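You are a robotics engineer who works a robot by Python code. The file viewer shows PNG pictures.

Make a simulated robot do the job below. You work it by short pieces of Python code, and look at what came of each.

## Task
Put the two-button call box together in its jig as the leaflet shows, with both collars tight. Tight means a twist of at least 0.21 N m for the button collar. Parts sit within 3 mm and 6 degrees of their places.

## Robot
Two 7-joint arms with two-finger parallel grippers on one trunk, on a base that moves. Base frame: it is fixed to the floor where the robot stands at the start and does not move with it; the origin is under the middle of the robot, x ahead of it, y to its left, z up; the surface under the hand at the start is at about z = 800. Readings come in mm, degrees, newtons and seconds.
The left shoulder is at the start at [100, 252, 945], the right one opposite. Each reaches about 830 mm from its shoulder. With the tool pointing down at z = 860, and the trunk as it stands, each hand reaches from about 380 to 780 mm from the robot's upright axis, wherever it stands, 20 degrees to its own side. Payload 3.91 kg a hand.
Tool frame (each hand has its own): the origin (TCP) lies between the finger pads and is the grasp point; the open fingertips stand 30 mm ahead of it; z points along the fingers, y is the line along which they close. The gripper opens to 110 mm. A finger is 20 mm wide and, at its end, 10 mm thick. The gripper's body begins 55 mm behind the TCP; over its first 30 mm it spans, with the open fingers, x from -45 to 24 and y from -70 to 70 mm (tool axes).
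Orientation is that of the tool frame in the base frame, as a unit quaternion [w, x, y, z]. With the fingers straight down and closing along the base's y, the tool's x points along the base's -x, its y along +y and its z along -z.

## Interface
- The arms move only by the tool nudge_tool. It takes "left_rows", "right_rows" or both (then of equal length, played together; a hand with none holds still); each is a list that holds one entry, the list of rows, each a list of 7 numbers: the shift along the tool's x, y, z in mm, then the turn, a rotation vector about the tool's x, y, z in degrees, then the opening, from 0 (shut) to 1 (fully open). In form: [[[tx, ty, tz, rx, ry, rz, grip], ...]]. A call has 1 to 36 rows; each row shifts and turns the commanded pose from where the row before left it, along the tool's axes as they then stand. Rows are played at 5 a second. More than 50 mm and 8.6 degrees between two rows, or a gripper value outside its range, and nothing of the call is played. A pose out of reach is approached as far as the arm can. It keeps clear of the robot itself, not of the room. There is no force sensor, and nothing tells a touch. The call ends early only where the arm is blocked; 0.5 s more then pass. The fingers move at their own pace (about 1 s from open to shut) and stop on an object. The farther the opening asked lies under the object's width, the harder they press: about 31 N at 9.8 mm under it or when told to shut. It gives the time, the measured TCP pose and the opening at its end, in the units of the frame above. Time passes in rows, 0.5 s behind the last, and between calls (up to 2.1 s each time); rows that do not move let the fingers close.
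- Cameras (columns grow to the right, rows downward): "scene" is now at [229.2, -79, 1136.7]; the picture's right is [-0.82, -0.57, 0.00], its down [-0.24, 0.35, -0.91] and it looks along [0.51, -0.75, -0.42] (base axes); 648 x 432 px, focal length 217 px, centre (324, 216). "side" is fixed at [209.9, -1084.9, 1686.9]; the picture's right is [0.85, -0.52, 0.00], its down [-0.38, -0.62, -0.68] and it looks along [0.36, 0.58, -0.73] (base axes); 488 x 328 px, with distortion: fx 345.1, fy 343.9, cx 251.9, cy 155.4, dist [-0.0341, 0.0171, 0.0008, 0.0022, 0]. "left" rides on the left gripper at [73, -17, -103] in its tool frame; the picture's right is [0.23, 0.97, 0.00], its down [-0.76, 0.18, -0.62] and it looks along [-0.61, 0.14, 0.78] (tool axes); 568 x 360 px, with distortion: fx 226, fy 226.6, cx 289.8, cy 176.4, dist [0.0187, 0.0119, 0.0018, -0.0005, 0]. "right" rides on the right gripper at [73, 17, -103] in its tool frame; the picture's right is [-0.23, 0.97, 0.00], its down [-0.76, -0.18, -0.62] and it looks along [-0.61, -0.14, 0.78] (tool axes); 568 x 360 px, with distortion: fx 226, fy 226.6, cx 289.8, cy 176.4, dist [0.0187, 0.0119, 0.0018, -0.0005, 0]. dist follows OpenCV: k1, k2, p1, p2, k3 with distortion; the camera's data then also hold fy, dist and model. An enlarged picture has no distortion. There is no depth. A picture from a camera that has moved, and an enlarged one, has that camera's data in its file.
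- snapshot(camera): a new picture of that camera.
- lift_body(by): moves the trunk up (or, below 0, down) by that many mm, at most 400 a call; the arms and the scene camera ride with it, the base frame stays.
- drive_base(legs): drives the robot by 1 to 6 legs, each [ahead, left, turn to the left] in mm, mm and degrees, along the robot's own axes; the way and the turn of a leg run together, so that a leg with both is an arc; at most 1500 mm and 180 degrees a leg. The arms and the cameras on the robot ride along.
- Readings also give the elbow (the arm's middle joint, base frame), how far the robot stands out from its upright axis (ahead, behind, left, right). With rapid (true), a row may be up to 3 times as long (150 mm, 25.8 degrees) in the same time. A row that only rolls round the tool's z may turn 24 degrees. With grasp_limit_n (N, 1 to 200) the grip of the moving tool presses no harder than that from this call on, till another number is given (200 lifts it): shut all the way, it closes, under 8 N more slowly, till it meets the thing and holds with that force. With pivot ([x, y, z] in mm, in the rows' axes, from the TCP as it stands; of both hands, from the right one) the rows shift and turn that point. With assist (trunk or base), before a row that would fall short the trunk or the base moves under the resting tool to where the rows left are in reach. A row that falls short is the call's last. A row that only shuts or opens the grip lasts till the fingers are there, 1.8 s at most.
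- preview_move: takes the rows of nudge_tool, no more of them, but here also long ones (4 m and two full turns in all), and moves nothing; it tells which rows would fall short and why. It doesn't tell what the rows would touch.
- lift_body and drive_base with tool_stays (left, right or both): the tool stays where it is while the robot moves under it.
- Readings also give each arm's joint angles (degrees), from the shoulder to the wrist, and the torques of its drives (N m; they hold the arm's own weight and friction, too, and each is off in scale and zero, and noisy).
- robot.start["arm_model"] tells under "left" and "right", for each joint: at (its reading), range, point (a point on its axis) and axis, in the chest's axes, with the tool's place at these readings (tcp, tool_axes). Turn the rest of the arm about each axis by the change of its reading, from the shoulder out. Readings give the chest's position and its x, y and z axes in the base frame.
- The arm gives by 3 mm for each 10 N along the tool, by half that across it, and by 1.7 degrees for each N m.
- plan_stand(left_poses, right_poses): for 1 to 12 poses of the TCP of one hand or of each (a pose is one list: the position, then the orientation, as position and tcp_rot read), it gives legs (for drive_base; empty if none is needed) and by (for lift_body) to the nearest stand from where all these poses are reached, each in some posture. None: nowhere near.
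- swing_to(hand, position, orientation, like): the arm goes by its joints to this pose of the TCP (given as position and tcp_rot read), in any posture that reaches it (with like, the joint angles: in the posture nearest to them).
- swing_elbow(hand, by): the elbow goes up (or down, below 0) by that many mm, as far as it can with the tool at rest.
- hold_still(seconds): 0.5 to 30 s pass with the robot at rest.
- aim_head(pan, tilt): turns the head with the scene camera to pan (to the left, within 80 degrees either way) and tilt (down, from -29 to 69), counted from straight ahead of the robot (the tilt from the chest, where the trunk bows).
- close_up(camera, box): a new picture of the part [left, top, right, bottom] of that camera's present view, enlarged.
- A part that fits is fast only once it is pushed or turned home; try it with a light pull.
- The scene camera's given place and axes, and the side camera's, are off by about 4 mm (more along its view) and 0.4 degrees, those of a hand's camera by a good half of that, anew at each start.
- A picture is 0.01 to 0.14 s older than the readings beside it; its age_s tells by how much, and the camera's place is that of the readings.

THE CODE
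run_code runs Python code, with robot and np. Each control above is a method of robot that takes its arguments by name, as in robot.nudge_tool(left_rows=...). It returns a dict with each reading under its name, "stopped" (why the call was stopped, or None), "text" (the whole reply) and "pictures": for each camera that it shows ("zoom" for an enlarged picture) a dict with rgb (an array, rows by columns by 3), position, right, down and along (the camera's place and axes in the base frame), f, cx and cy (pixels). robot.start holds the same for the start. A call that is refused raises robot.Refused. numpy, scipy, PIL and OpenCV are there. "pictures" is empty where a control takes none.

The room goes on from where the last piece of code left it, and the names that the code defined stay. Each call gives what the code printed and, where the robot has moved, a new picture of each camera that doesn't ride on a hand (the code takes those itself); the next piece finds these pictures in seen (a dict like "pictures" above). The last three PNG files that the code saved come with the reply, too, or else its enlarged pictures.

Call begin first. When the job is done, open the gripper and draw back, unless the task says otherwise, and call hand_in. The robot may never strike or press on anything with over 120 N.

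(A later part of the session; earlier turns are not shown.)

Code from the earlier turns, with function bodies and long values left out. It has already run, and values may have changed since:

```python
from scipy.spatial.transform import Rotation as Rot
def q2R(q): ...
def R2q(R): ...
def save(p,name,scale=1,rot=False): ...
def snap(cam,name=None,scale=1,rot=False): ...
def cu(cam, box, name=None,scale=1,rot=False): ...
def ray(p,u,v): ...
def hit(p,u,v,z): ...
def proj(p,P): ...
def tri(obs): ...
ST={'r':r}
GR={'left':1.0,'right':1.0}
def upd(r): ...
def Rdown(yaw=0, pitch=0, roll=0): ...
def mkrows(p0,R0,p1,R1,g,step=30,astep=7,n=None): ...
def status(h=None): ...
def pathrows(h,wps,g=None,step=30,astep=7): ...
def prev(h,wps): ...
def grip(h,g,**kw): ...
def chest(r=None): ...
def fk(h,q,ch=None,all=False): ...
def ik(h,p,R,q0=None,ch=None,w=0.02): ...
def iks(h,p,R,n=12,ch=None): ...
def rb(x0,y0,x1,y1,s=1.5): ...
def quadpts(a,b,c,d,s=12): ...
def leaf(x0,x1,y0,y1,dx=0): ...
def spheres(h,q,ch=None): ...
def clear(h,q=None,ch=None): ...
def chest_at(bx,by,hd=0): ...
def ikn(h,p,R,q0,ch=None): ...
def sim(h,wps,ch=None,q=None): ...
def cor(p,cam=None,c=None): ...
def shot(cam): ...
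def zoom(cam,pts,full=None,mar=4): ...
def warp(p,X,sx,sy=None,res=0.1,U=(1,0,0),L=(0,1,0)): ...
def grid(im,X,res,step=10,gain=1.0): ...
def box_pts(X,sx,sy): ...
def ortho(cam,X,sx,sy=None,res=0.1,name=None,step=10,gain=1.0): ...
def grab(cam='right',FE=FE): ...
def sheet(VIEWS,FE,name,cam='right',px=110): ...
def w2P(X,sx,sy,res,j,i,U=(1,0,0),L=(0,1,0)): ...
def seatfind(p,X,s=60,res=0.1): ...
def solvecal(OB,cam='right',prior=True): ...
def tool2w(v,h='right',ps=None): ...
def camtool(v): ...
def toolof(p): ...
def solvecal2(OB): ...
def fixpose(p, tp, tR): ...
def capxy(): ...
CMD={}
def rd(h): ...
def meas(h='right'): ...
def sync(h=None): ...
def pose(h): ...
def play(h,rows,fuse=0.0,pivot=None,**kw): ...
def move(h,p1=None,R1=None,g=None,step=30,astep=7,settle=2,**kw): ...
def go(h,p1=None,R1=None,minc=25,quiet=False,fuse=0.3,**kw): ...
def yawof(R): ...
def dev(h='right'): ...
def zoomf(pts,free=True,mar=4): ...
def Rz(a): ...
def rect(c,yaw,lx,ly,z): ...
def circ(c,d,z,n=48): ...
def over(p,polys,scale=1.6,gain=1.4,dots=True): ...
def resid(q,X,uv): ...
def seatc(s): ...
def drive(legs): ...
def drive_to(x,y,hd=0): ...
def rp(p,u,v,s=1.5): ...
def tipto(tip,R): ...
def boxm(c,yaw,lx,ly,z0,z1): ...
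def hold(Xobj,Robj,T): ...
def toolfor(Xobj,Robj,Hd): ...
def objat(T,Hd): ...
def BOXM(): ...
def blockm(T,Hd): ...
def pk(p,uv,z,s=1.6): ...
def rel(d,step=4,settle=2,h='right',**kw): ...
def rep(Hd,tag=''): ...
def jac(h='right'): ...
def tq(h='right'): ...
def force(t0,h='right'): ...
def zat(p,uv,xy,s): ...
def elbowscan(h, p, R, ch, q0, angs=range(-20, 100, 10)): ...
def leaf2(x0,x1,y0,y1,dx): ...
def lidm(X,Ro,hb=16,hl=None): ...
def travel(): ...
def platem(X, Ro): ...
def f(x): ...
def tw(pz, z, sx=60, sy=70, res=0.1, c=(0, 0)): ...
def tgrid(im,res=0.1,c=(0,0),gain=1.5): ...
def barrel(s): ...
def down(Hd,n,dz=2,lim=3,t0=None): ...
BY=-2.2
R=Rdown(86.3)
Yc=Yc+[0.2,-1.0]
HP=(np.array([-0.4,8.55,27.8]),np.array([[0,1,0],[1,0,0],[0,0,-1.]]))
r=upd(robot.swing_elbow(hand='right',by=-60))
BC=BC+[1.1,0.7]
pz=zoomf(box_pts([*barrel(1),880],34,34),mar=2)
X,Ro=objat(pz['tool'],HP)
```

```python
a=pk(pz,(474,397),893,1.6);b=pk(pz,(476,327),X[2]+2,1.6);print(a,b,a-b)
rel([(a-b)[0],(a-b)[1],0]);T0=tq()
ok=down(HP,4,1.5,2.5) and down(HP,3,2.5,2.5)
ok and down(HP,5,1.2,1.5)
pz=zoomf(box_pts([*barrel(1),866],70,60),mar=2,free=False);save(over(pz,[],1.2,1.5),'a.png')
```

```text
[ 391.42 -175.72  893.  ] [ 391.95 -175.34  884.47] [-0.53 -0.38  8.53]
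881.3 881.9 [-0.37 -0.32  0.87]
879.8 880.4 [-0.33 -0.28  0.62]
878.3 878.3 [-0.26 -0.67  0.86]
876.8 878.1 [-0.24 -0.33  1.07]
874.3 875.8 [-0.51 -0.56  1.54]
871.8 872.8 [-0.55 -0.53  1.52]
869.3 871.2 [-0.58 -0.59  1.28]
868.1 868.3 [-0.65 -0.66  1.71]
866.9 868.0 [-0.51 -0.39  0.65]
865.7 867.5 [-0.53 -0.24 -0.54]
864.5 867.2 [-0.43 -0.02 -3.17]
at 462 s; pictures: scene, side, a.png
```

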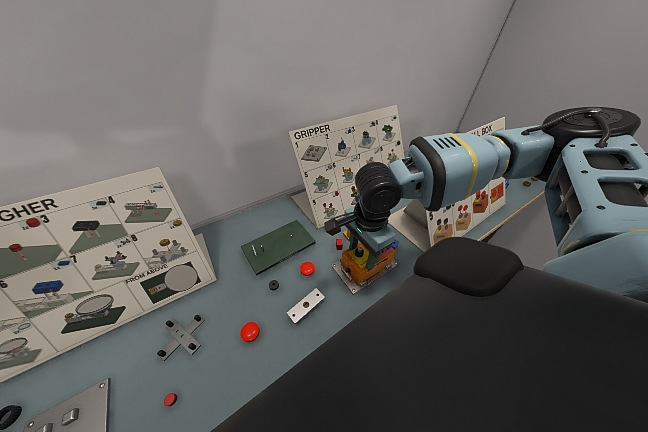

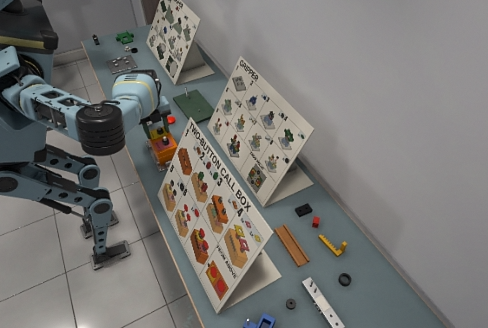

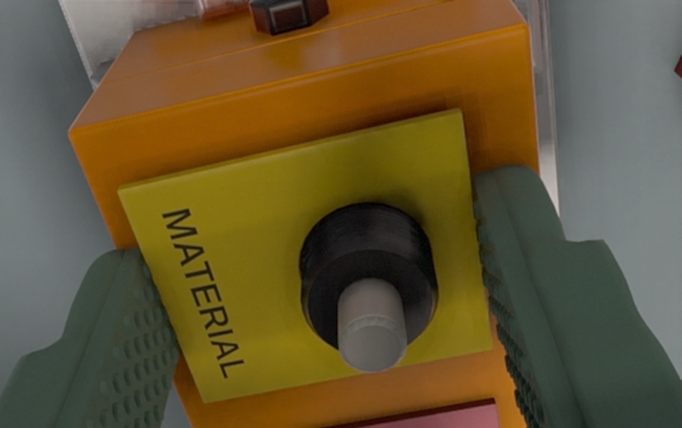

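```python
rel([0,0,1.3],step=1)
grip('right',62/110);upd(robot.hold_still(seconds=0.5))
rel([0,0,10],step=3);rel([0,0,55],step=12,fuse=0.3)
grip('right',1)
go('right',[392,-205,955],Rdown(0,0))
pz=zoomf(box_pts([386,-205,865],80,125));X=[386,-205,866.5]
save(grid(warp(pz,X,84,130,0.15),X,0.15,10,1.3),'b.png')
go('right',[390,-150,935],Rdown(-90,35))
pz=zoomf(box_pts([*barrel(1),878],26,26),mar=2);save(over(pz,[],1.4,2.4),'a.png')
```

```text
at [ 392.14 -204.98  954.92] clear (96, 'call', 'rail') q [132.9, 73.7, -110.0, 128.5, 91.5, -84.7, 54.4]
at [ 390.41 -150.03  934.89] clear (81, 'call', 'upper') q [116.1, 45.3, -102.3, 127.7, 78.7, -115.1, 172.4]
at 474 s; pictures: scene, side, b.png, a.png
```

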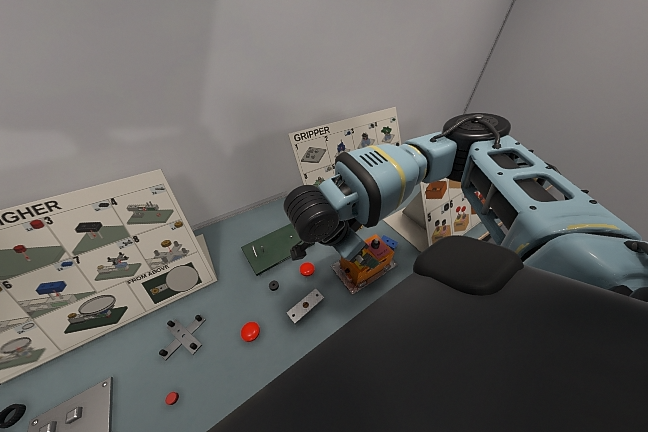

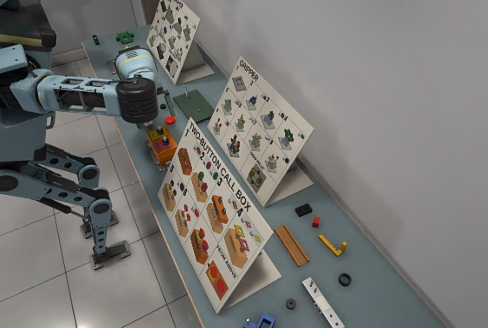

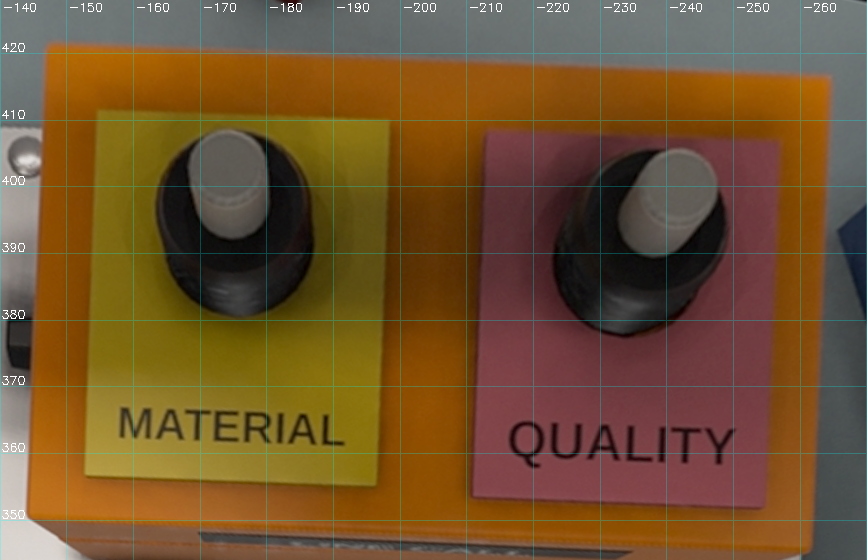

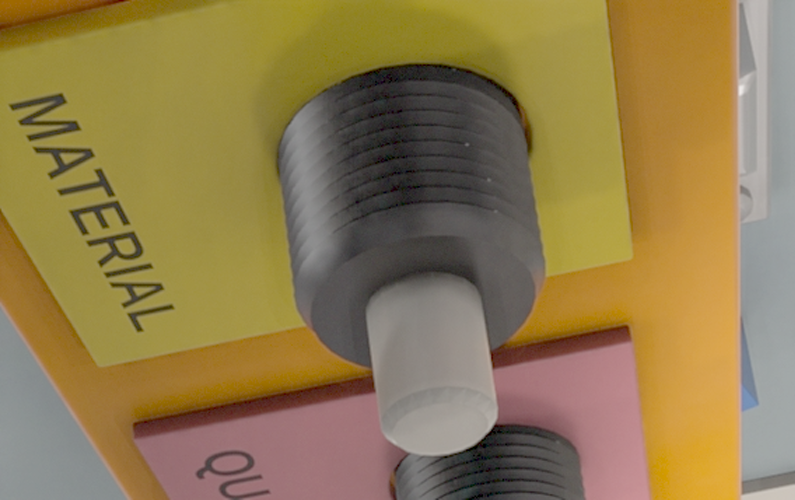

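```python
go('right',[392,-170,990],Rdown(-45,8))
travel()
drive_to(15,-520)
drive_to(90,-540)
upd(robot.aim_head(pan=-30,tilt=40));
go('right',[600,-790,1150],Rdown(0,10))
go('right',[615,-880,1020],Rdown(0,0))
go('right',[612,-893,910],Rdown(0,5))
CV=[zoomf(box_pts([610,-897,808],56,56))]
go('right',[612,-893,900],Rdown(-90,5))
CV.append(zoomf(box_pts([610,-897,808],56,56)))
X=[610,-897,812]
save(np.hstack([grid(warp(p,X,56,56,0.1),X,0.1,10,2.0) for p in CV]),'b.png')
```

```text
at [ 391.87 -170.02  990.08] clear (145, 'call', 'fore') q [128.5, 68.2, -97.3, 134.4, 88.9, -92.5, 111.0]
at [ 429.03  -54.79 1175.42] clear (192, 'call', 'upper') q [145.0, 44.8, -83.1, 117.1, 107.7, -100.7, 74.7]
base [15.8, -527.1, -0.2] None R [ 435.59 -715.4  1175.34] L [ 395.9 -151.6 1169. ] (79, 'call', 'finger') (193, 'call', 'finger')
base [87.6, -539.1, 0.2] None R [ 510.55 -725.09 1174.72] L [ 468.5 -159.7 1168.7] (104, 'call', 'finger') (181, 'call', 'finger')
at [ 599.65 -789.85 1149.97] clear (142, 'wall', 'body') q [137.7, 47.3, -85.5, 100.2, 100.5, -101.3, 54.3]
at [ 615.16 -879.85 1020.09] clear (107, 'wall', 'wrist') q [126.9, 56.1, -93.4, 95.6, 96.6, -94.7, 39.4]
at [ 612.19 -893.27  909.94] clear (100, 'rwall', 'upper') q [114.8, 60.2, -96.6, 100.2, 84.8, -79.0, 40.9]
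at [ 612.16 -892.77  899.89] clear (88, 'wall', 'rail') q [114.6, 56.1, -97.6, 96.6, 84.5, -84.8, 131.3]
at 497 s; pictures: scene, side, b.png
```

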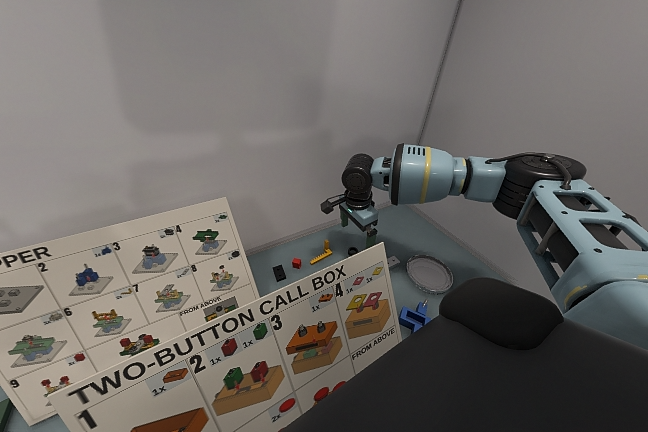

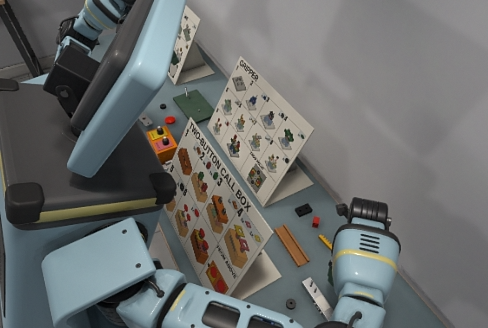

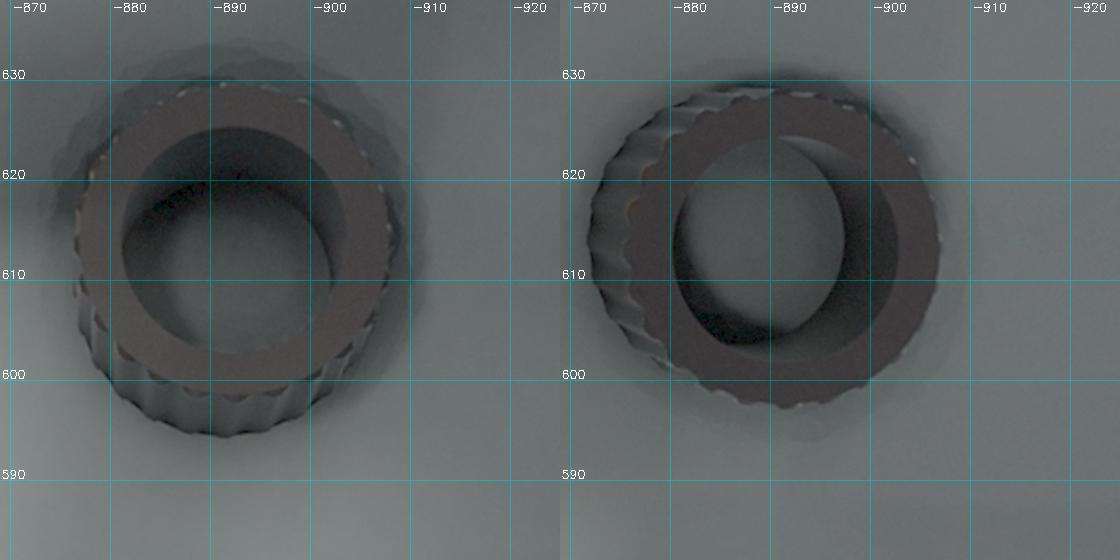

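```python
Cc=np.array([613.4,-892.1]);R=Rdown(0)
grip('right',46/110)
go('right',tipto([*Cc,860],R),R)
go('right',tipto([*Cc,820],R),R,step=10)
def collarm(X): return [circ(X,32,X[2]+12,48),circ(X,22.4,X[2]+12,36),circ(X,22.4,X[2],24)]
pz=zoomf(box_pts([*Cc,808],46,60));save(over(pz,collarm([*Cc,800]),1.4,2.0),'a.png');print(dev())
```

```text
at [ 613.41 -891.94  889.77] clear (108, 'wall', 'body') q [113.5, 57.4, -97.4, 95.6, 87.5, -80.5, 38.4]
at [ 613.24 -892.16  850.19] clear (108, 'wall', 'body') q [110.8, 56.3, -100.2, 94.0, 85.7, -75.6, 38.6]
(array([-0.37, -0.14,  0.44]), array([-0.17, -0.1 , -0.04]))
at 504 s; pictures: scene, side, a.png
```

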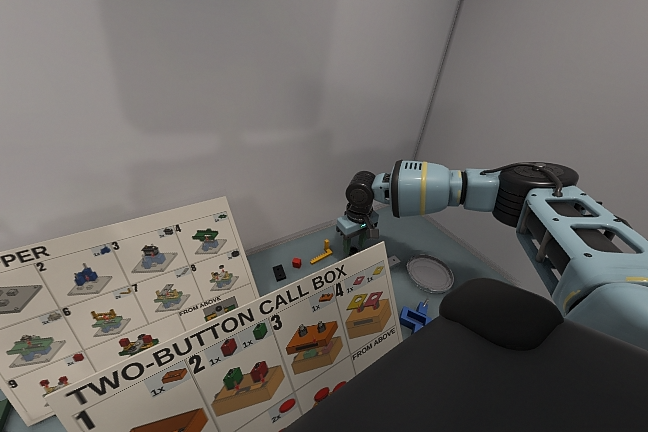

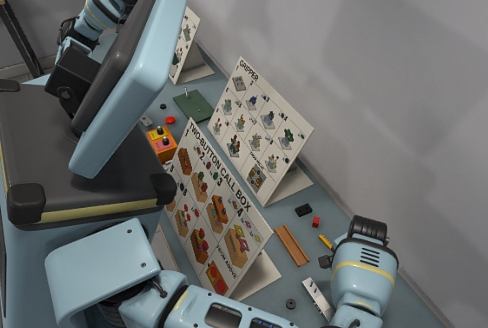

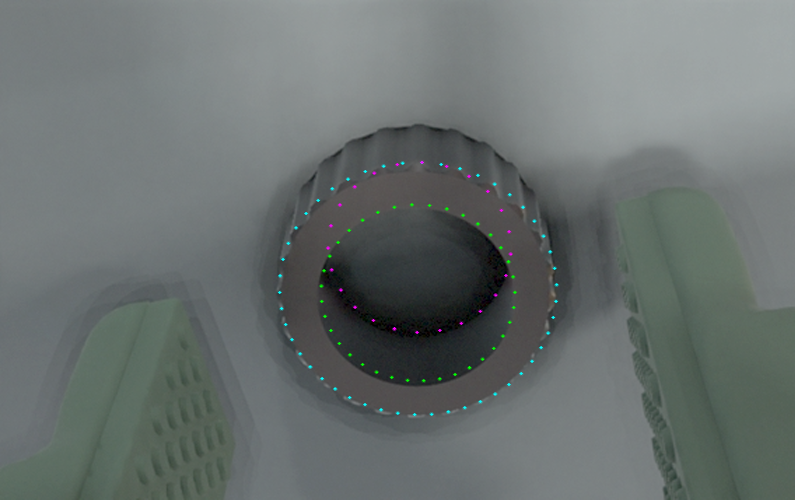

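```python
Cc=Cc+[0.5,0]
go('right',tipto([*Cc,803],R),R,step=5,fuse=0);print(dev())
grip('right',36/110)
r=grip('right',0,grasp_limit_n=8);print(r['right_opening']);r=grip('right',0,grasp_limit_n=200);print(r['right_opening'],dev())
rel([0,0,15],step=3);rel([0,0,40],step=10,fuse=0.3);print(ST['r']['right_opening'])
pz=zoomf(tool2w(box_pts([0,0,25],44,50)))
save(tgrid(tw(pz,21,46,50,0.07),0.07,gain=2.2),'a.png')
```

```text
at [ 613.9 -892.1  833. ] clear (107, 'wall', 'body') q [108.9, 55.5, -100.4, 92.7, 84.7, -73.8, 38.4]
(array([-0.17,  0.66, -0.48]), array([-0.1 , -0.09, -0.  ]))
30.6
30.2 (array([-0.37,  0.63,  0.48]), array([-0.04,  0.12, -0.05]))
30.2
at 511 s; pictures: scene, side, a.png
```

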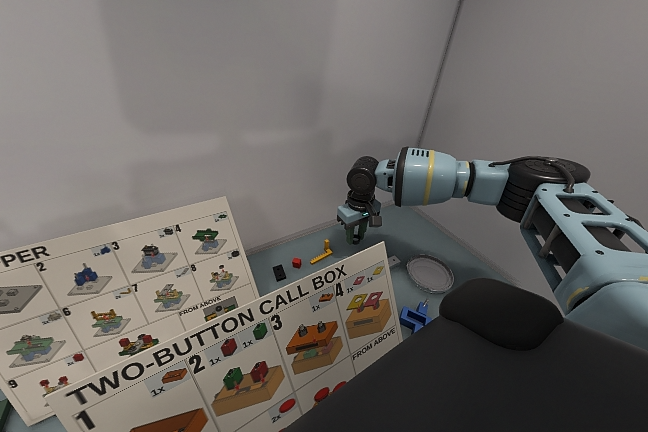

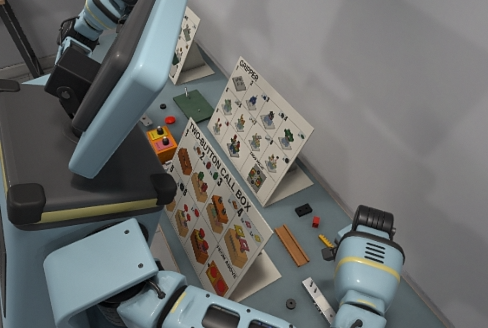

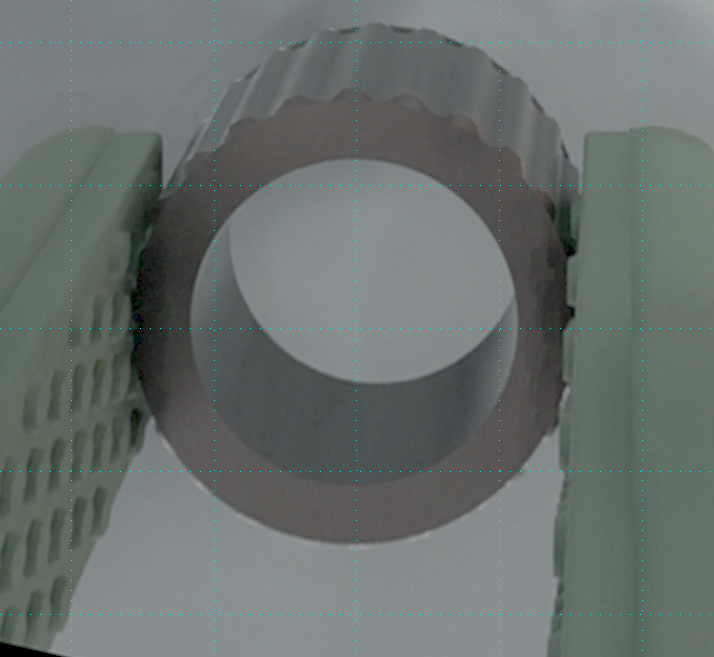

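```python
HC=(np.array([0.4,-0.1,33.0]),np.array([[-1,0,0],[0,1,0],[0,0,-1.]]))
go('right',[615,-870,1000],Rdown(0))
go('right',[600,-790,1150],Rdown(0,10))
go('right',[520,-730,1175],Rdown(0,14))
drive_to(15,-400)
drive_to(10,130)
upd(robot.aim_head(pan=-35,tilt=45));
BC=np.array([384.2,-205.2])
go('right',[420,-150,1080],Rdown(0,5))
go('right',*toolfor([*barrel(-1),960],Rz(0),HC))
go('right',*toolfor([*barrel(-1),915],Rz(0),HC),step=15)
pz=zoomf(box_pts([*barrel(-1),890],60,70));save(over(pz,lidm([*BC,842],Rz(BY))[1:],1.6),'a.png');print(ST['r']['right_opening'])
prev('right',[(None,Rdown(100)),(None,Rdown(190))])
```

```text
at [ 614.82 -870.17  999.65] clear (98, 'call', 'cam') q [123.7, 55.5, -93.4, 96.7, 94.9, -92.7, 41.3]
at [ 599.76 -790.04 1150.31] clear (142, 'wall', 'body') q [136.3, 47.6, -84.8, 100.8, 99.8, -101.1, 54.8]
at [ 519.92 -730.36 1174.8 ] clear (110, 'call', 'finger') q [140.6, 45.3, -80.1, 116.4, 104.9, -102.1, 73.4]
base [17.5, -402.0, -0.6] None R [ 446.8  -593.74 1173.88] L [ 399.4  -23.3 1168.9] (80, 'call', 'finger') (310, 'call', 'finger')
base [6.6, 137.5, 0.2] None R [ 435.17  -50.96 1175.4 ] L [ 381.5  516.3 1169.8] (183, 'call', 'upper') (324, 'weigh', 'finger')
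at [ 420.16 -150.2  1079.63] clear (165, 'call', 'fore') q [129.3, 63.8, -83.0, 123.4, 101.2, -100.1, 61.2]
at [ 389.57 -234.51  992.72] clear (76, 'call', 'rail') q [119.3, 79.7, -88.5, 125.9, 93.8, -93.8, 46.6]
at [ 389.55 -234.24  947.96] clear (67, 'call', 'rail') q [115.1, 80.1, -89.8, 126.6, 89.4, -89.2, 46.8]
30.2
23 every row is in reach
at 529 s; pictures: scene, side, a.png
```

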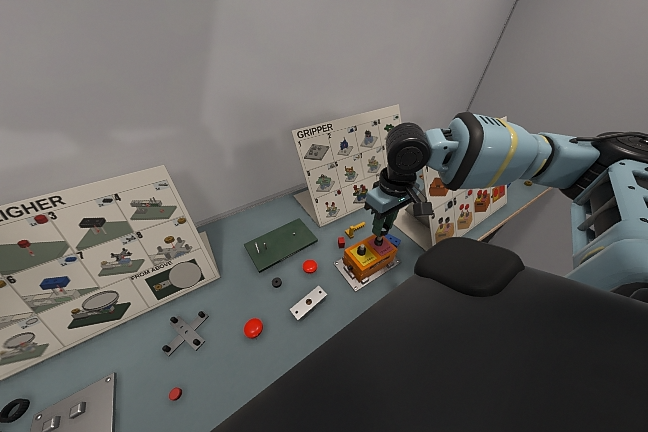

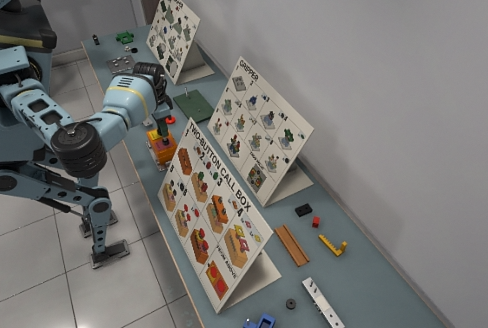

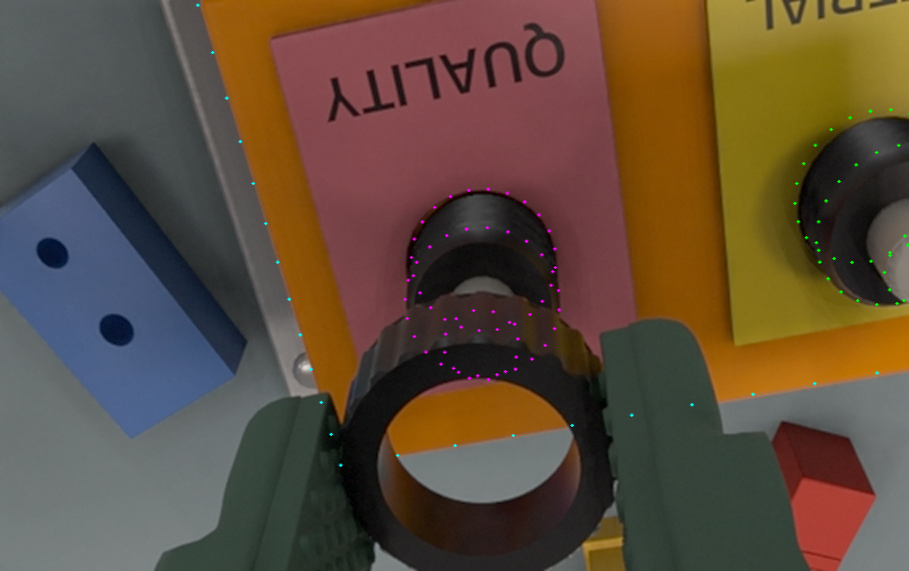

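```python
def spin(deg,dz=0,stepd=8,settle=1,g=None,**kw):   # deg>0: clockwise seen from above
    n=int(np.ceil(abs(deg)/stepd));g=GR['right'] if g is None else g
    return play('right',[[0,0,float(dz/n),0,0,float(deg/n),float(g)]]*n+[[0,0,0,0,0,0,float(g)]]*settle,**kw)
go('right',[*barrel(-1),884.5+33],Rdown(0),step=6)
ims=[]
def cview():
    pz=zoomf(box_pts([*barrel(-1),888],40,40),mar=2);tp,tR=pz['tool'];X,Ro=objat(pz['tool'],HC)
    return pz,over(pz,[circ(tp,10,893.5,18),circ(X,22.8,X[2]+12,36)],1.0,2.0)
p1,im=cview();ims.append(im)
spin(-90,settle=2);print(ST['r']['right_joint angles'],tq(),clear('right'),dev())
p2,im=cview();ims.append(im)
save(np.hstack(ims),'a.png',1.1)
```

```text
at [ 388.95 -234.51  917.36] clear (64, 'call', 'rail') q [111.2, 80.1, -91.6, 126.4, 85.5, -85.1, 46.9]
[113.2, 80.0, -93.3, 126.4, 85.9, -85.1, -43.0] [ 9.32  0.04  7.14  0.21  0.01 -0.04 -0.09] [(52, 'call', 'cam'), (151, 'grip', 'finger')] (array([ 0.37, -0.95, -0.47]), array([ 0.  ,  0.07, -0.22]))
at 534 s; pictures: scene, side, a.png
```

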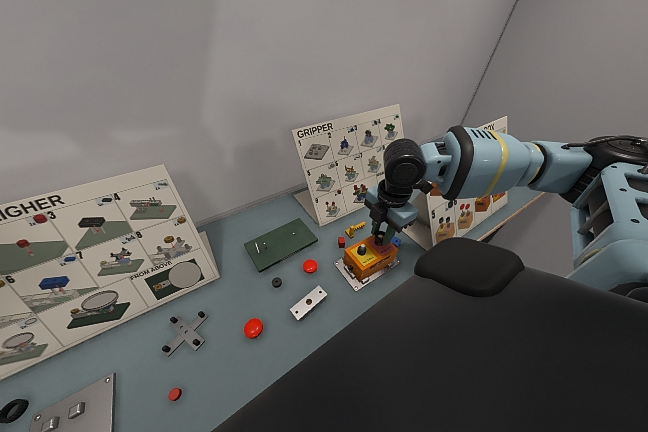

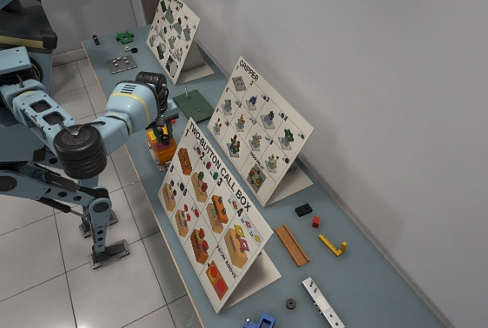

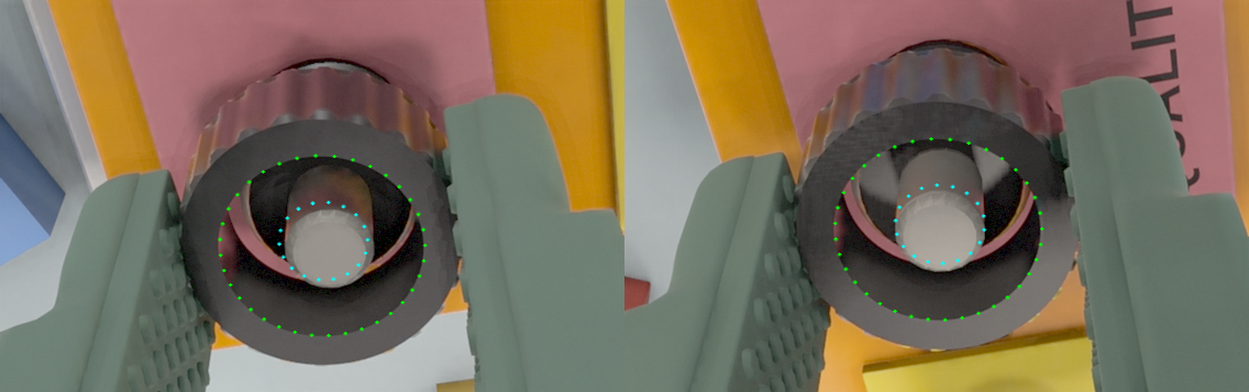

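```python
def reltri(L):
    # rays shifted so that the hand's axis is at the origin in each view
    A=np.zeros((3,3));b=np.zeros(3)
    for p,u,v in L:
        o,d=ray(p,u,v);o=o-p['tool'][0];M=np.eye(3)-np.outer(d,d);A+=M;b+=M@o
    return np.linalg.solve(A,b)
d=reltri([(p1,330.5/1.1,249.5/1.1),(p2,942.5/1.1-568,232.5/1.1)]);print(d,pose('right')[0]+d)
rel([d[0],d[1],0])
spin(-100,settle=2);print(ST['r']['right_joint angles'],tq(),clear('right'),dev())
p3,im=cview();save(im,'a.png',1.2)
```

```text
[  0.13   0.56 -22.53] [ 389.07 -233.95  894.83]
[109.5, 79.6, -90.4, 126.3, 84.8, -85.4, -142.9] [ 9.81  1.44  6.93  0.47  0.02  0.03 -0.01] [(67, 'call', 'rail'), (172, 'grip', 'cam')] (array([ 0.35,  0.39, -0.99]), array([-0.29, -0.13,  0.19]))
at 537 s; pictures: scene, side, a.png
```

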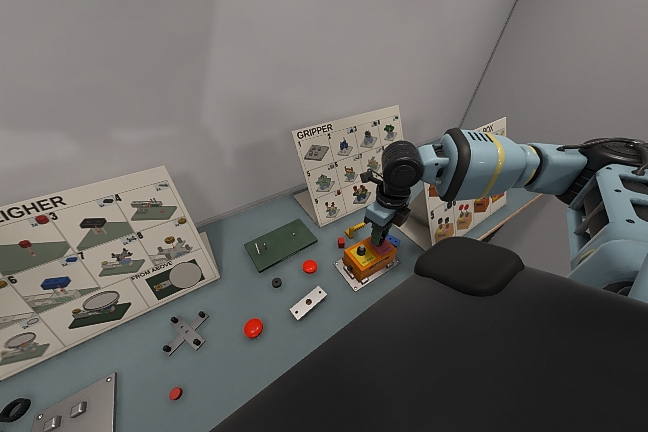

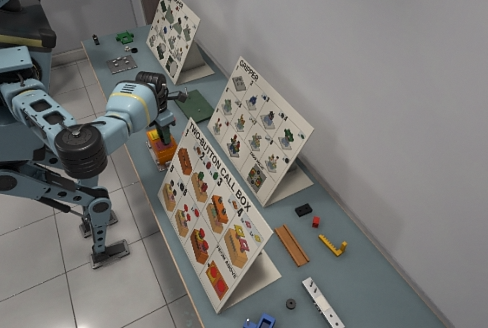

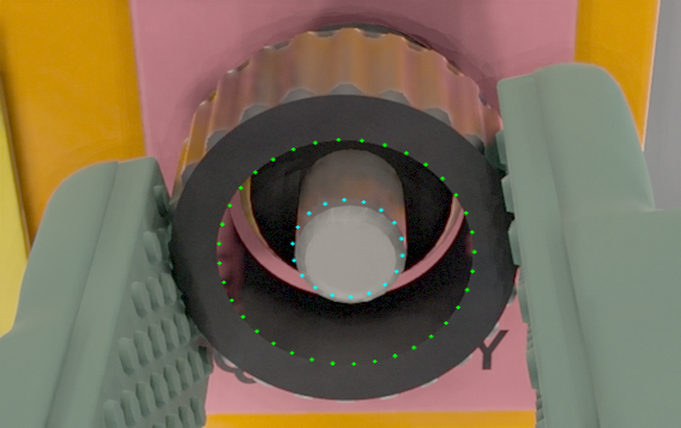

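```python
rel([0,0,-1]);T0=tq()
down(HC,12,1.5,3.5)
pz,im=cview();save(im,'a.png',1.2)
zs=zoom('scene',box_pts([*barrel(-1),885],50,50),mar=0);save(zs,'b.png',1.2)
```

```text
881.9 881.7 [ 0.21  0.49 -0.57]
880.4 879.6 [ 1.05  0.18 -1.88]
878.9 878.3 [-0.29 -0.3  -0.14]
877.4 877.3 [ 0.15  0.46 -0.71]
875.9 876.4 [ 0.04  0.26 -0.63]
874.4 875.3 [ 0.04  0.19 -0.26]
872.9 873.4 [-0.07  0.28 -0.35]
871.4 870.7 [-0.14  0.39 -0.19]
869.9 870.7 [ 0.09  0.6  -2.68]
868.4 870.6 [ 0.69  1.   -7.33]
at 547 s; pictures: scene, side, a.png, b.png
```

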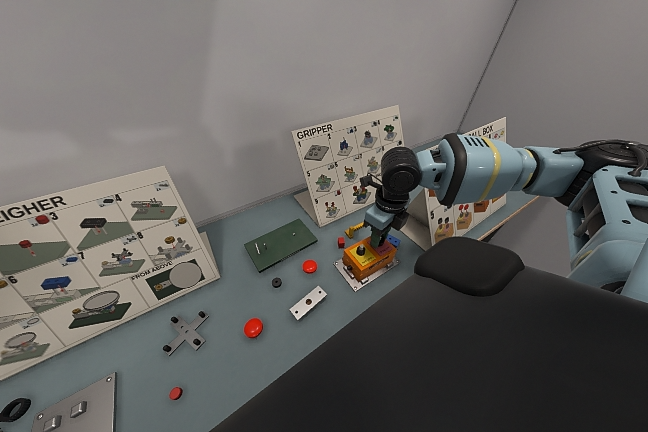

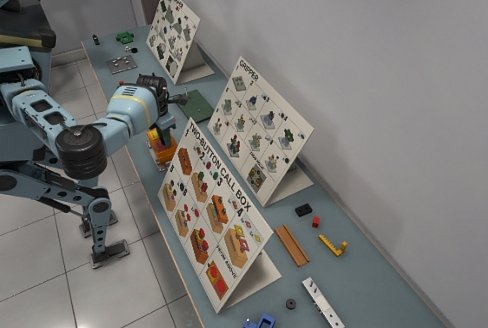

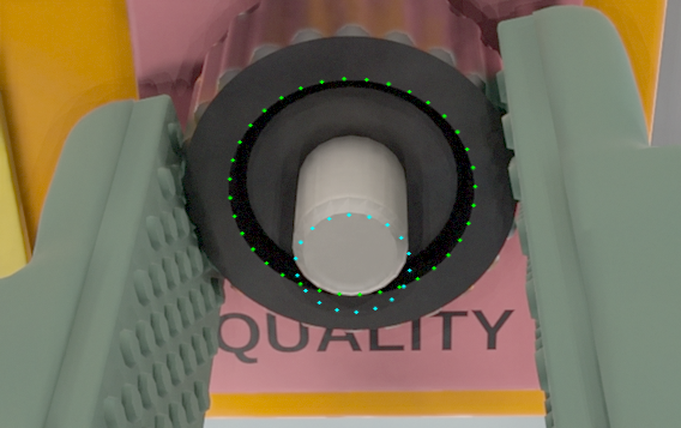

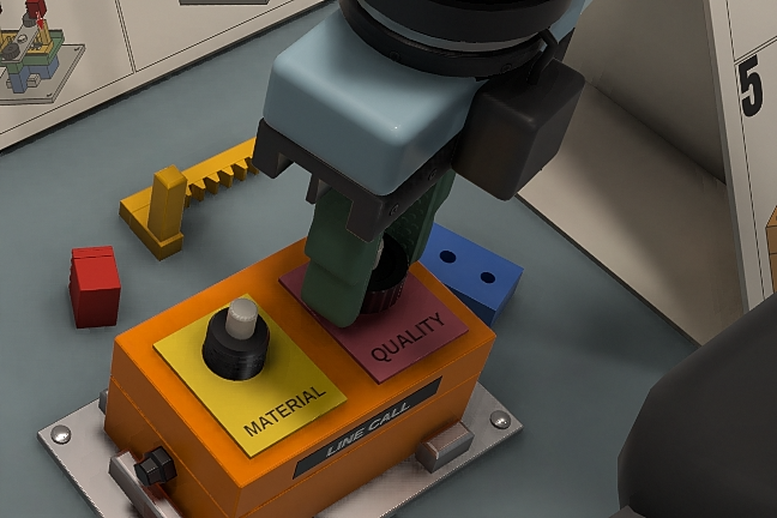

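```python
rel([0,0,0.7],step=1)
grip('right',0,grasp_limit_n=10);print(ST['r']['right_opening'],tq())
def stroke(total,stepd=24,pitch=1.5,tlim=0.14,verbose=True):
    done=0
    while done<total-1e-6:
        s=min(stepd,total-done)
        r=spin(s,dz=pitch*s/360,stepd=min(8,s),settle=1);done+=s
        if r['stopped']: return 'stopped'
        pm,Rm=meas();F=force(T0);t=tq()[6]
        if verbose: print(f"{done:.0f} j7 {r['right_joint angles'][6]:.1f} t7 {t:.2f} z {pm[2]-33:.1f} cmd {pose('right')[0][2]-33:.1f} F {F} lag {np.degrees(Rot.from_matrix(Rm.T@pose('right')[1]).as_rotvec())[2]:.2f} open {r['right_opening']}")
        if abs(t)>tlim: return 'torque'
    return 'end'
print(stroke(288))
pz,im=cview();save(im,'a.png',1.0)
zs=zoom('scene',box_pts([*barrel(-1),875],50,50),mar=0);save(zs,'b.png',1.2)
```

```text
30.4 [ 8.15  0.58  5.81  0.49  0.01  0.19 -0.05]
24 j7 -118.7 t7 0.00 z 871.2 cmd 869.0 F [ 0.88  1.13 -6.35] lag 0.00 open 30.4
48 j7 -94.8 t7 0.01 z 871.3 cmd 868.9 F [-0.39 -0.49 -5.63] lag 0.09 open 30.4
72 j7 -70.8 t7 -0.01 z 871.0 cmd 868.8 F [-1.05 -1.36 -5.06] lag 0.06 open 30.4
96 j7 -46.7 t7 -0.04 z 871.0 cmd 868.7 F [-1.19 -0.39 -4.97] lag 0.14 open 30.4
120 j7 -22.7 t7 0.02 z 871.0 cmd 868.6 F [-0.9  -0.39 -6.6 ] lag -0.03 open 30.4
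144 j7 1.3 t7 0.01 z 871.4 cmd 868.5 F [-1.74 -1.01 -3.64] lag 0.00 open 30.4
168 j7 25.4 t7 -0.01 z 870.3 cmd 868.4 F [-2.84  1.31 -3.25] lag -0.18 open 30.4
192 j7 49.2 t7 0.00 z 870.9 cmd 868.3 F [-2.29  1.47 -3.79] lag 0.17 open 30.4
216 j7 73.2 t7 0.00 z 870.9 cmd 868.2 F [-2.35  1.24 -3.91] lag -0.01 open 30.4
240 j7 97.4 t7 0.00 z 870.5 cmd 868.1 F [-2.4   1.08 -3.46] lag -0.23 open 30.4
264 j7 121.1 t7 0.01 z 870.1 cmd 868.0 F [-1.01  0.18 -3.14] lag -0.01 open 30.4
288 j7 145.2 t7 0.01 z 870.0 cmd 867.9 F [-3.03  0.3  -5.14] lag -0.03 open 30.4
end
at 560 s; pictures: scene, side, a.png, b.png
```

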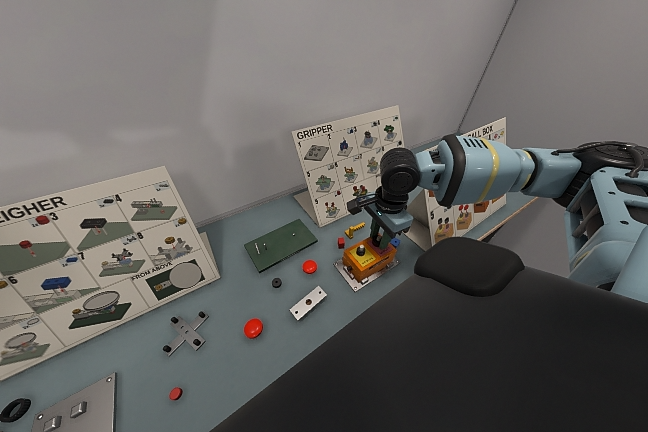

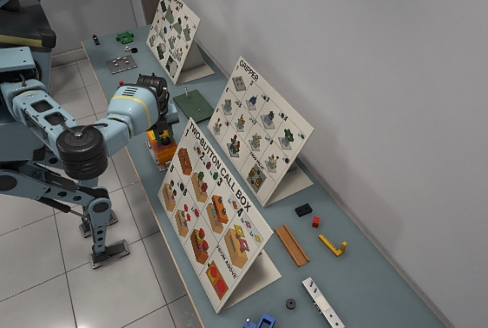

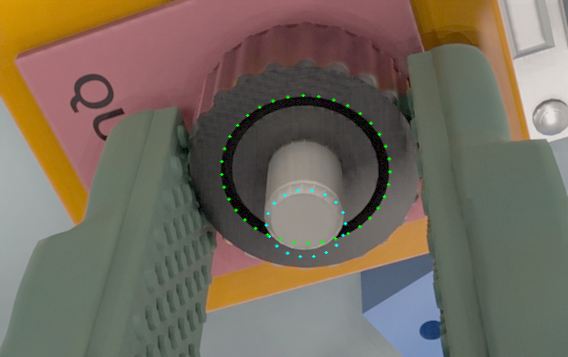

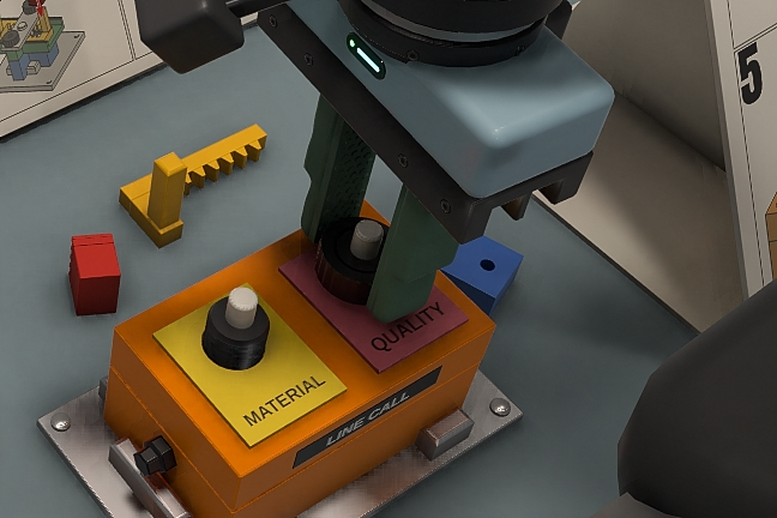

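```python
def rewind(deg,unload=1.8):
    rel([0,0,unload],step=1)
    grip('right',40/110)
    r=spin(-deg,stepd=16,settle=2);print('rewound',r['right_joint angles'],r['stopped'],'t7',tq()[6],dev()[0])
    grip('right',0,grasp_limit_n=10);print('open',ST['r']['right_opening'],'t7',tq()[6])
rewind(288);T0=tq()
rel([0,0,-1],step=1)
print(stroke(288))
zs=zoom('scene',box_pts([*barrel(-1),875],50,50),mar=0);save(zs,'b.png',1.2)
```

```text
rewound [112.8, 79.5, -95.4, 126.2, 84.1, -83.4, -142.6] None t7 0.0 [0.22 1.05 2.02]
open 31.2 t7 -0.07
24 j7 -118.4 t7 -0.03 z 871.5 cmd 868.6 F [ 0.16  0.38 -3.35] lag -0.16 open 31.2
48 j7 -94.8 t7 -0.03 z 871.9 cmd 868.5 F [-1.7  -1.83 -2.45] lag -0.06 open 31.2
72 j7 -70.6 t7 -0.02 z 871.3 cmd 868.4 F [-0.95 -0.69 -3.31] lag -0.15 open 31.2
96 j7 -46.8 t7 -0.01 z 871.8 cmd 868.3 F [-1.11 -0.66 -3.35] lag -0.02 open 31.2
120 j7 -22.9 t7 0.00 z 870.7 cmd 868.2 F [-2.88 -3.02 -2.36] lag -0.15 open 31.2
144 j7 1.2 t7 0.01 z 871.5 cmd 868.1 F [-4.07 -1.02 -3.4 ] lag 0.01 open 31.2
168 j7 25.4 t7 -0.10 z 871.2 cmd 868.0 F [-3.27 -0.2  -0.63] lag -0.08 open 31.2
192 j7 49.4 t7 0.00 z 870.6 cmd 867.9 F [-1.11 -0.22  0.13] lag -0.30 open 31.2
216 j7 73.2 t7 0.02 z 870.1 cmd 867.8 F [-1.22 -0.51 -0.05] lag -0.15 open 31.2
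240 j7 97.4 t7 -0.01 z 869.8 cmd 867.7 F [-1.07 -1.02  0.37] lag -0.23 open 31.2
264 j7 121.2 t7 0.03 z 869.9 cmd 867.6 F [-1.55 -1.25  0.71] lag 0.01 open 31.2
288 j7 145.5 t7 0.00 z 869.9 cmd 867.5 F [-0.32 -0.44  0.26] lag -0.25 open 31.2
end
at 579 s; pictures: scene, side, b.png
```

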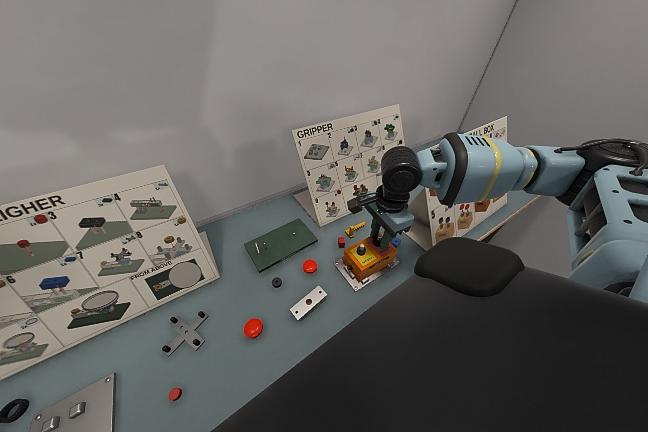

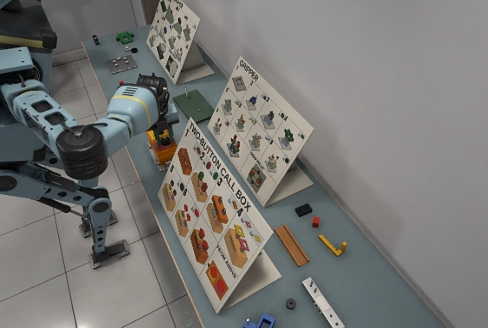

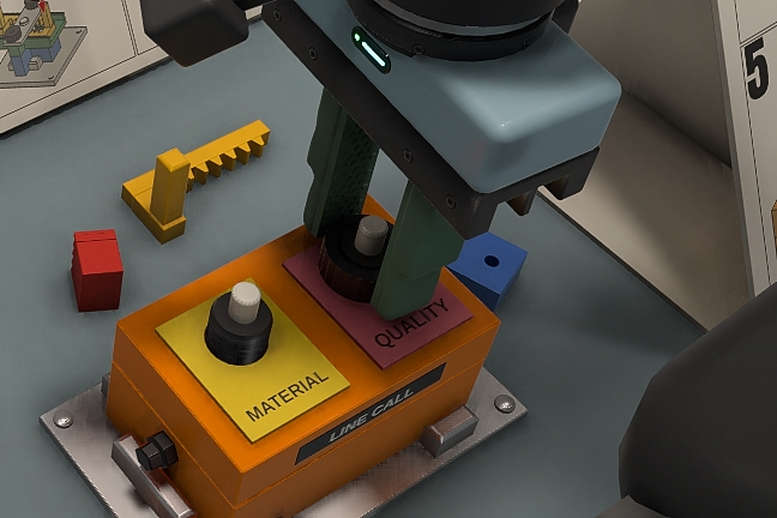

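```python
def rewind(deg,unload=0.0,zt=None):
    if unload: rel([0,0,unload],step=1)
    grip('right',40/110)
    r=spin(-deg/2,stepd=16,settle=2);d1=dev()[0]
    r=spin(-deg/2,stepd=16,settle=2);d2=dev()[0];p,R=pose('right');CMD['right']=(p+[0,0,(d1[2]+d2[2])/2],R)
    if zt: rel([0,0,zt+33-pose('right')[0][2]],step=1)
    print('rewound',r['right_joint angles'],r['stopped'],'t7',tq()[6],d1,d2,pose('right')[0])
    grip('right',0,grasp_limit_n=10);print('open',ST['r']['right_opening'],'t7',tq()[6])
rewind(288,0,868.8);T0=tq()
pz,im=cview();save(im,'a.png',1.0)
print(stroke(288,16,tlim=0.11))
zs=zoom('scene',box_pts([*barrel(-1),875],50,50),mar=0);save(zs,'b.png',1.2)
```

```text
rewound [107.9, 79.3, -91.0, 125.8, 83.5, -83.7, -143.2] None t7 -0.03 [-0.37  0.67  2.27] [0.44 0.07 2.5 ] [ 389.07 -233.95  901.8 ]
open 31.4 t7 -0.07
16 j7 -126.8 t7 0.02 z 869.2 cmd 868.7 F [ 0.33 -0.3  -0.01] lag -0.10 open 31.4
32 j7 -110.6 t7 -0.04 z 869.1 cmd 868.7 F [-0.54 -0.11  0.25] lag -0.29 open 31.4
48 j7 -94.7 t7 0.00 z 869.1 cmd 868.6 F [-0.31 -0.27 -0.15] lag -0.12 open 31.4
64 j7 -78.6 t7 0.01 z 868.7 cmd 868.5 F [ 0.2  -0.31 -0.04] lag -0.21 open 31.4
80 j7 -62.7 t7 -0.01 z 868.9 cmd 868.5 F [-0.95 -0.65  0.04] lag -0.19 open 31.4
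96 j7 -46.8 t7 -0.01 z 868.6 cmd 868.4 F [-0.07 -0.66  0.4 ] lag -0.14 open 31.4
112 j7 -30.6 t7 0.01 z 868.5 cmd 868.3 F [-2.16 -0.17  0.75] lag -0.30 open 31.4
128 j7 -14.8 t7 -0.08 z 869.2 cmd 868.3 F [-0.68 -0.7   3.76] lag -0.04 open 31.4
144 j7 1.2 t7 0.01 z 870.0 cmd 868.2 F [-0.39 -1.6   2.55] lag -0.10 open 31.4
160 j7 17.1 t7 0.03 z 869.5 cmd 868.1 F [-0.61 -1.48  3.19] lag 0.09 open 31.4
176 j7 33.3 t7 0.00 z 869.3 cmd 868.1 F [-1.31 -2.58  3.85] lag -0.22 open 31.4
192 j7 49.2 t7 0.00 z 869.6 cmd 868.0 F [-1.15 -2.05  3.37] lag -0.22 open 31.4
208 j7 65.1 t7 -0.09 z 869.4 cmd 867.9 F [-0.1  -1.54  2.33] lag -0.03 open 31.4
224 j7 81.3 t7 -0.02 z 869.7 cmd 867.9 F [-0.06 -1.13  2.97] lag -0.36 open 31.4
240 j7 97.1 t7 -0.01 z 869.0 cmd 867.8 F [-0.47 -1.53  2.84] lag -0.27 open 31.4
256 j7 113.0 t7 0.00 z 869.6 cmd 867.7 F [-0.41 -1.44  3.22] lag -0.27 open 31.4
272 j7 128.9 t7 0.00 z 869.5 cmd 867.7 F [-0.75 -1.06  2.41] lag -0.17 open 31.4
288 j7 145.0 t7 0.01 z 869.3 cmd 867.6 F [-0.79 -1.37  3.15] lag -0.21 open 31.4
end
at 600 s; pictures: scene, side, a.png, b.png
```

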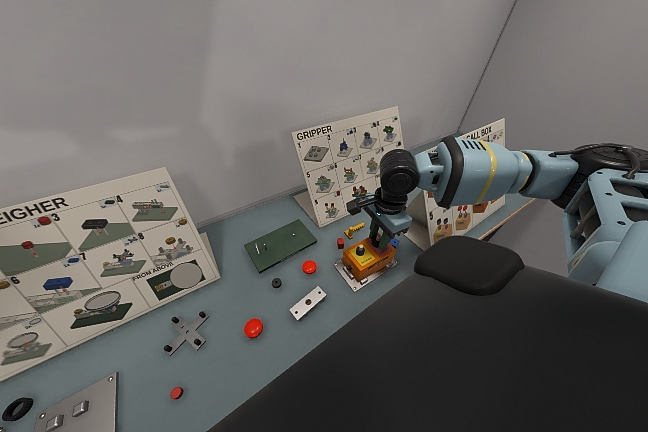

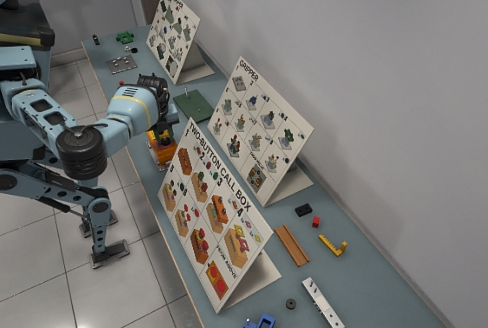

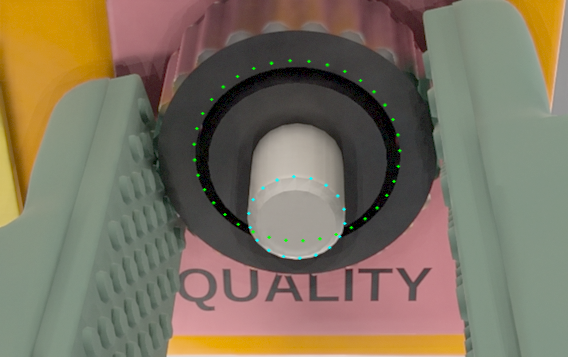

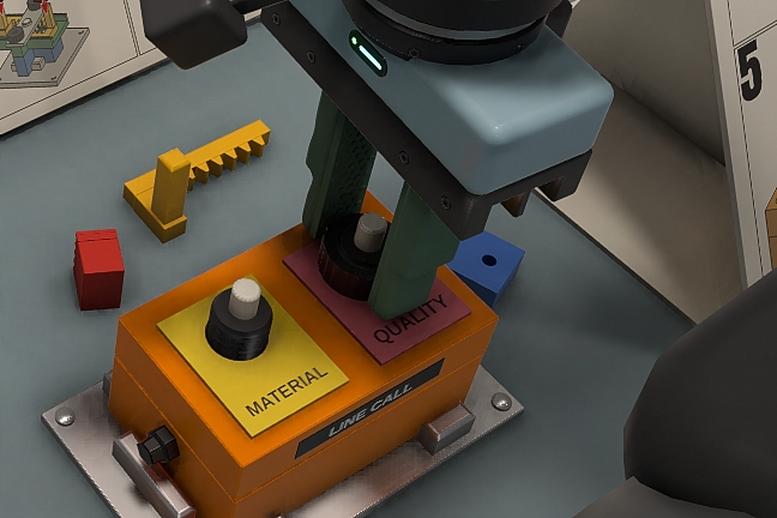

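```python
print(ST['r']['trunk travel left (down, up)'],ST['r']['chest position'])
for i in range(3):
    rel([0,0,-1],step=1);print(force(T0),meas()[0][2]-33)
grip('right',44/110);rel([0,0,10],step=3);rel([0,0,35],step=10,fuse=0.5)
grip('right',1)
go('right',[400,-215,960],Rdown(-45,10))
go('right',[385,-200,930],Rdown(-60,35))
pz=zoomf(box_pts([*barrel(-1),876],36,36),mar=2);save(over(pz,[],1.6,2.2),'a.png')
```

```text
[-411.0, 103.0] [48.3, 136.4, 1158.0]
[-0.58 -2.14  1.79] 869.1511438259361
[-0.82 -1.4   1.81] 868.8276195467994
[-0.6  -0.75 -1.11] 868.8253475308302
at [ 400.07 -215.04  960.49] clear (113, 'call', 'finger') q [106.8, 75.2, -80.8, 131.6, 78.7, -94.3, 101.0]
at [ 385.04 -199.92  929.68] clear (126, 'call', 'fore') q [105.3, 63.4, -93.1, 141.3, 53.4, -111.8, 134.9]
at 611 s; pictures: scene, side, a.png
```

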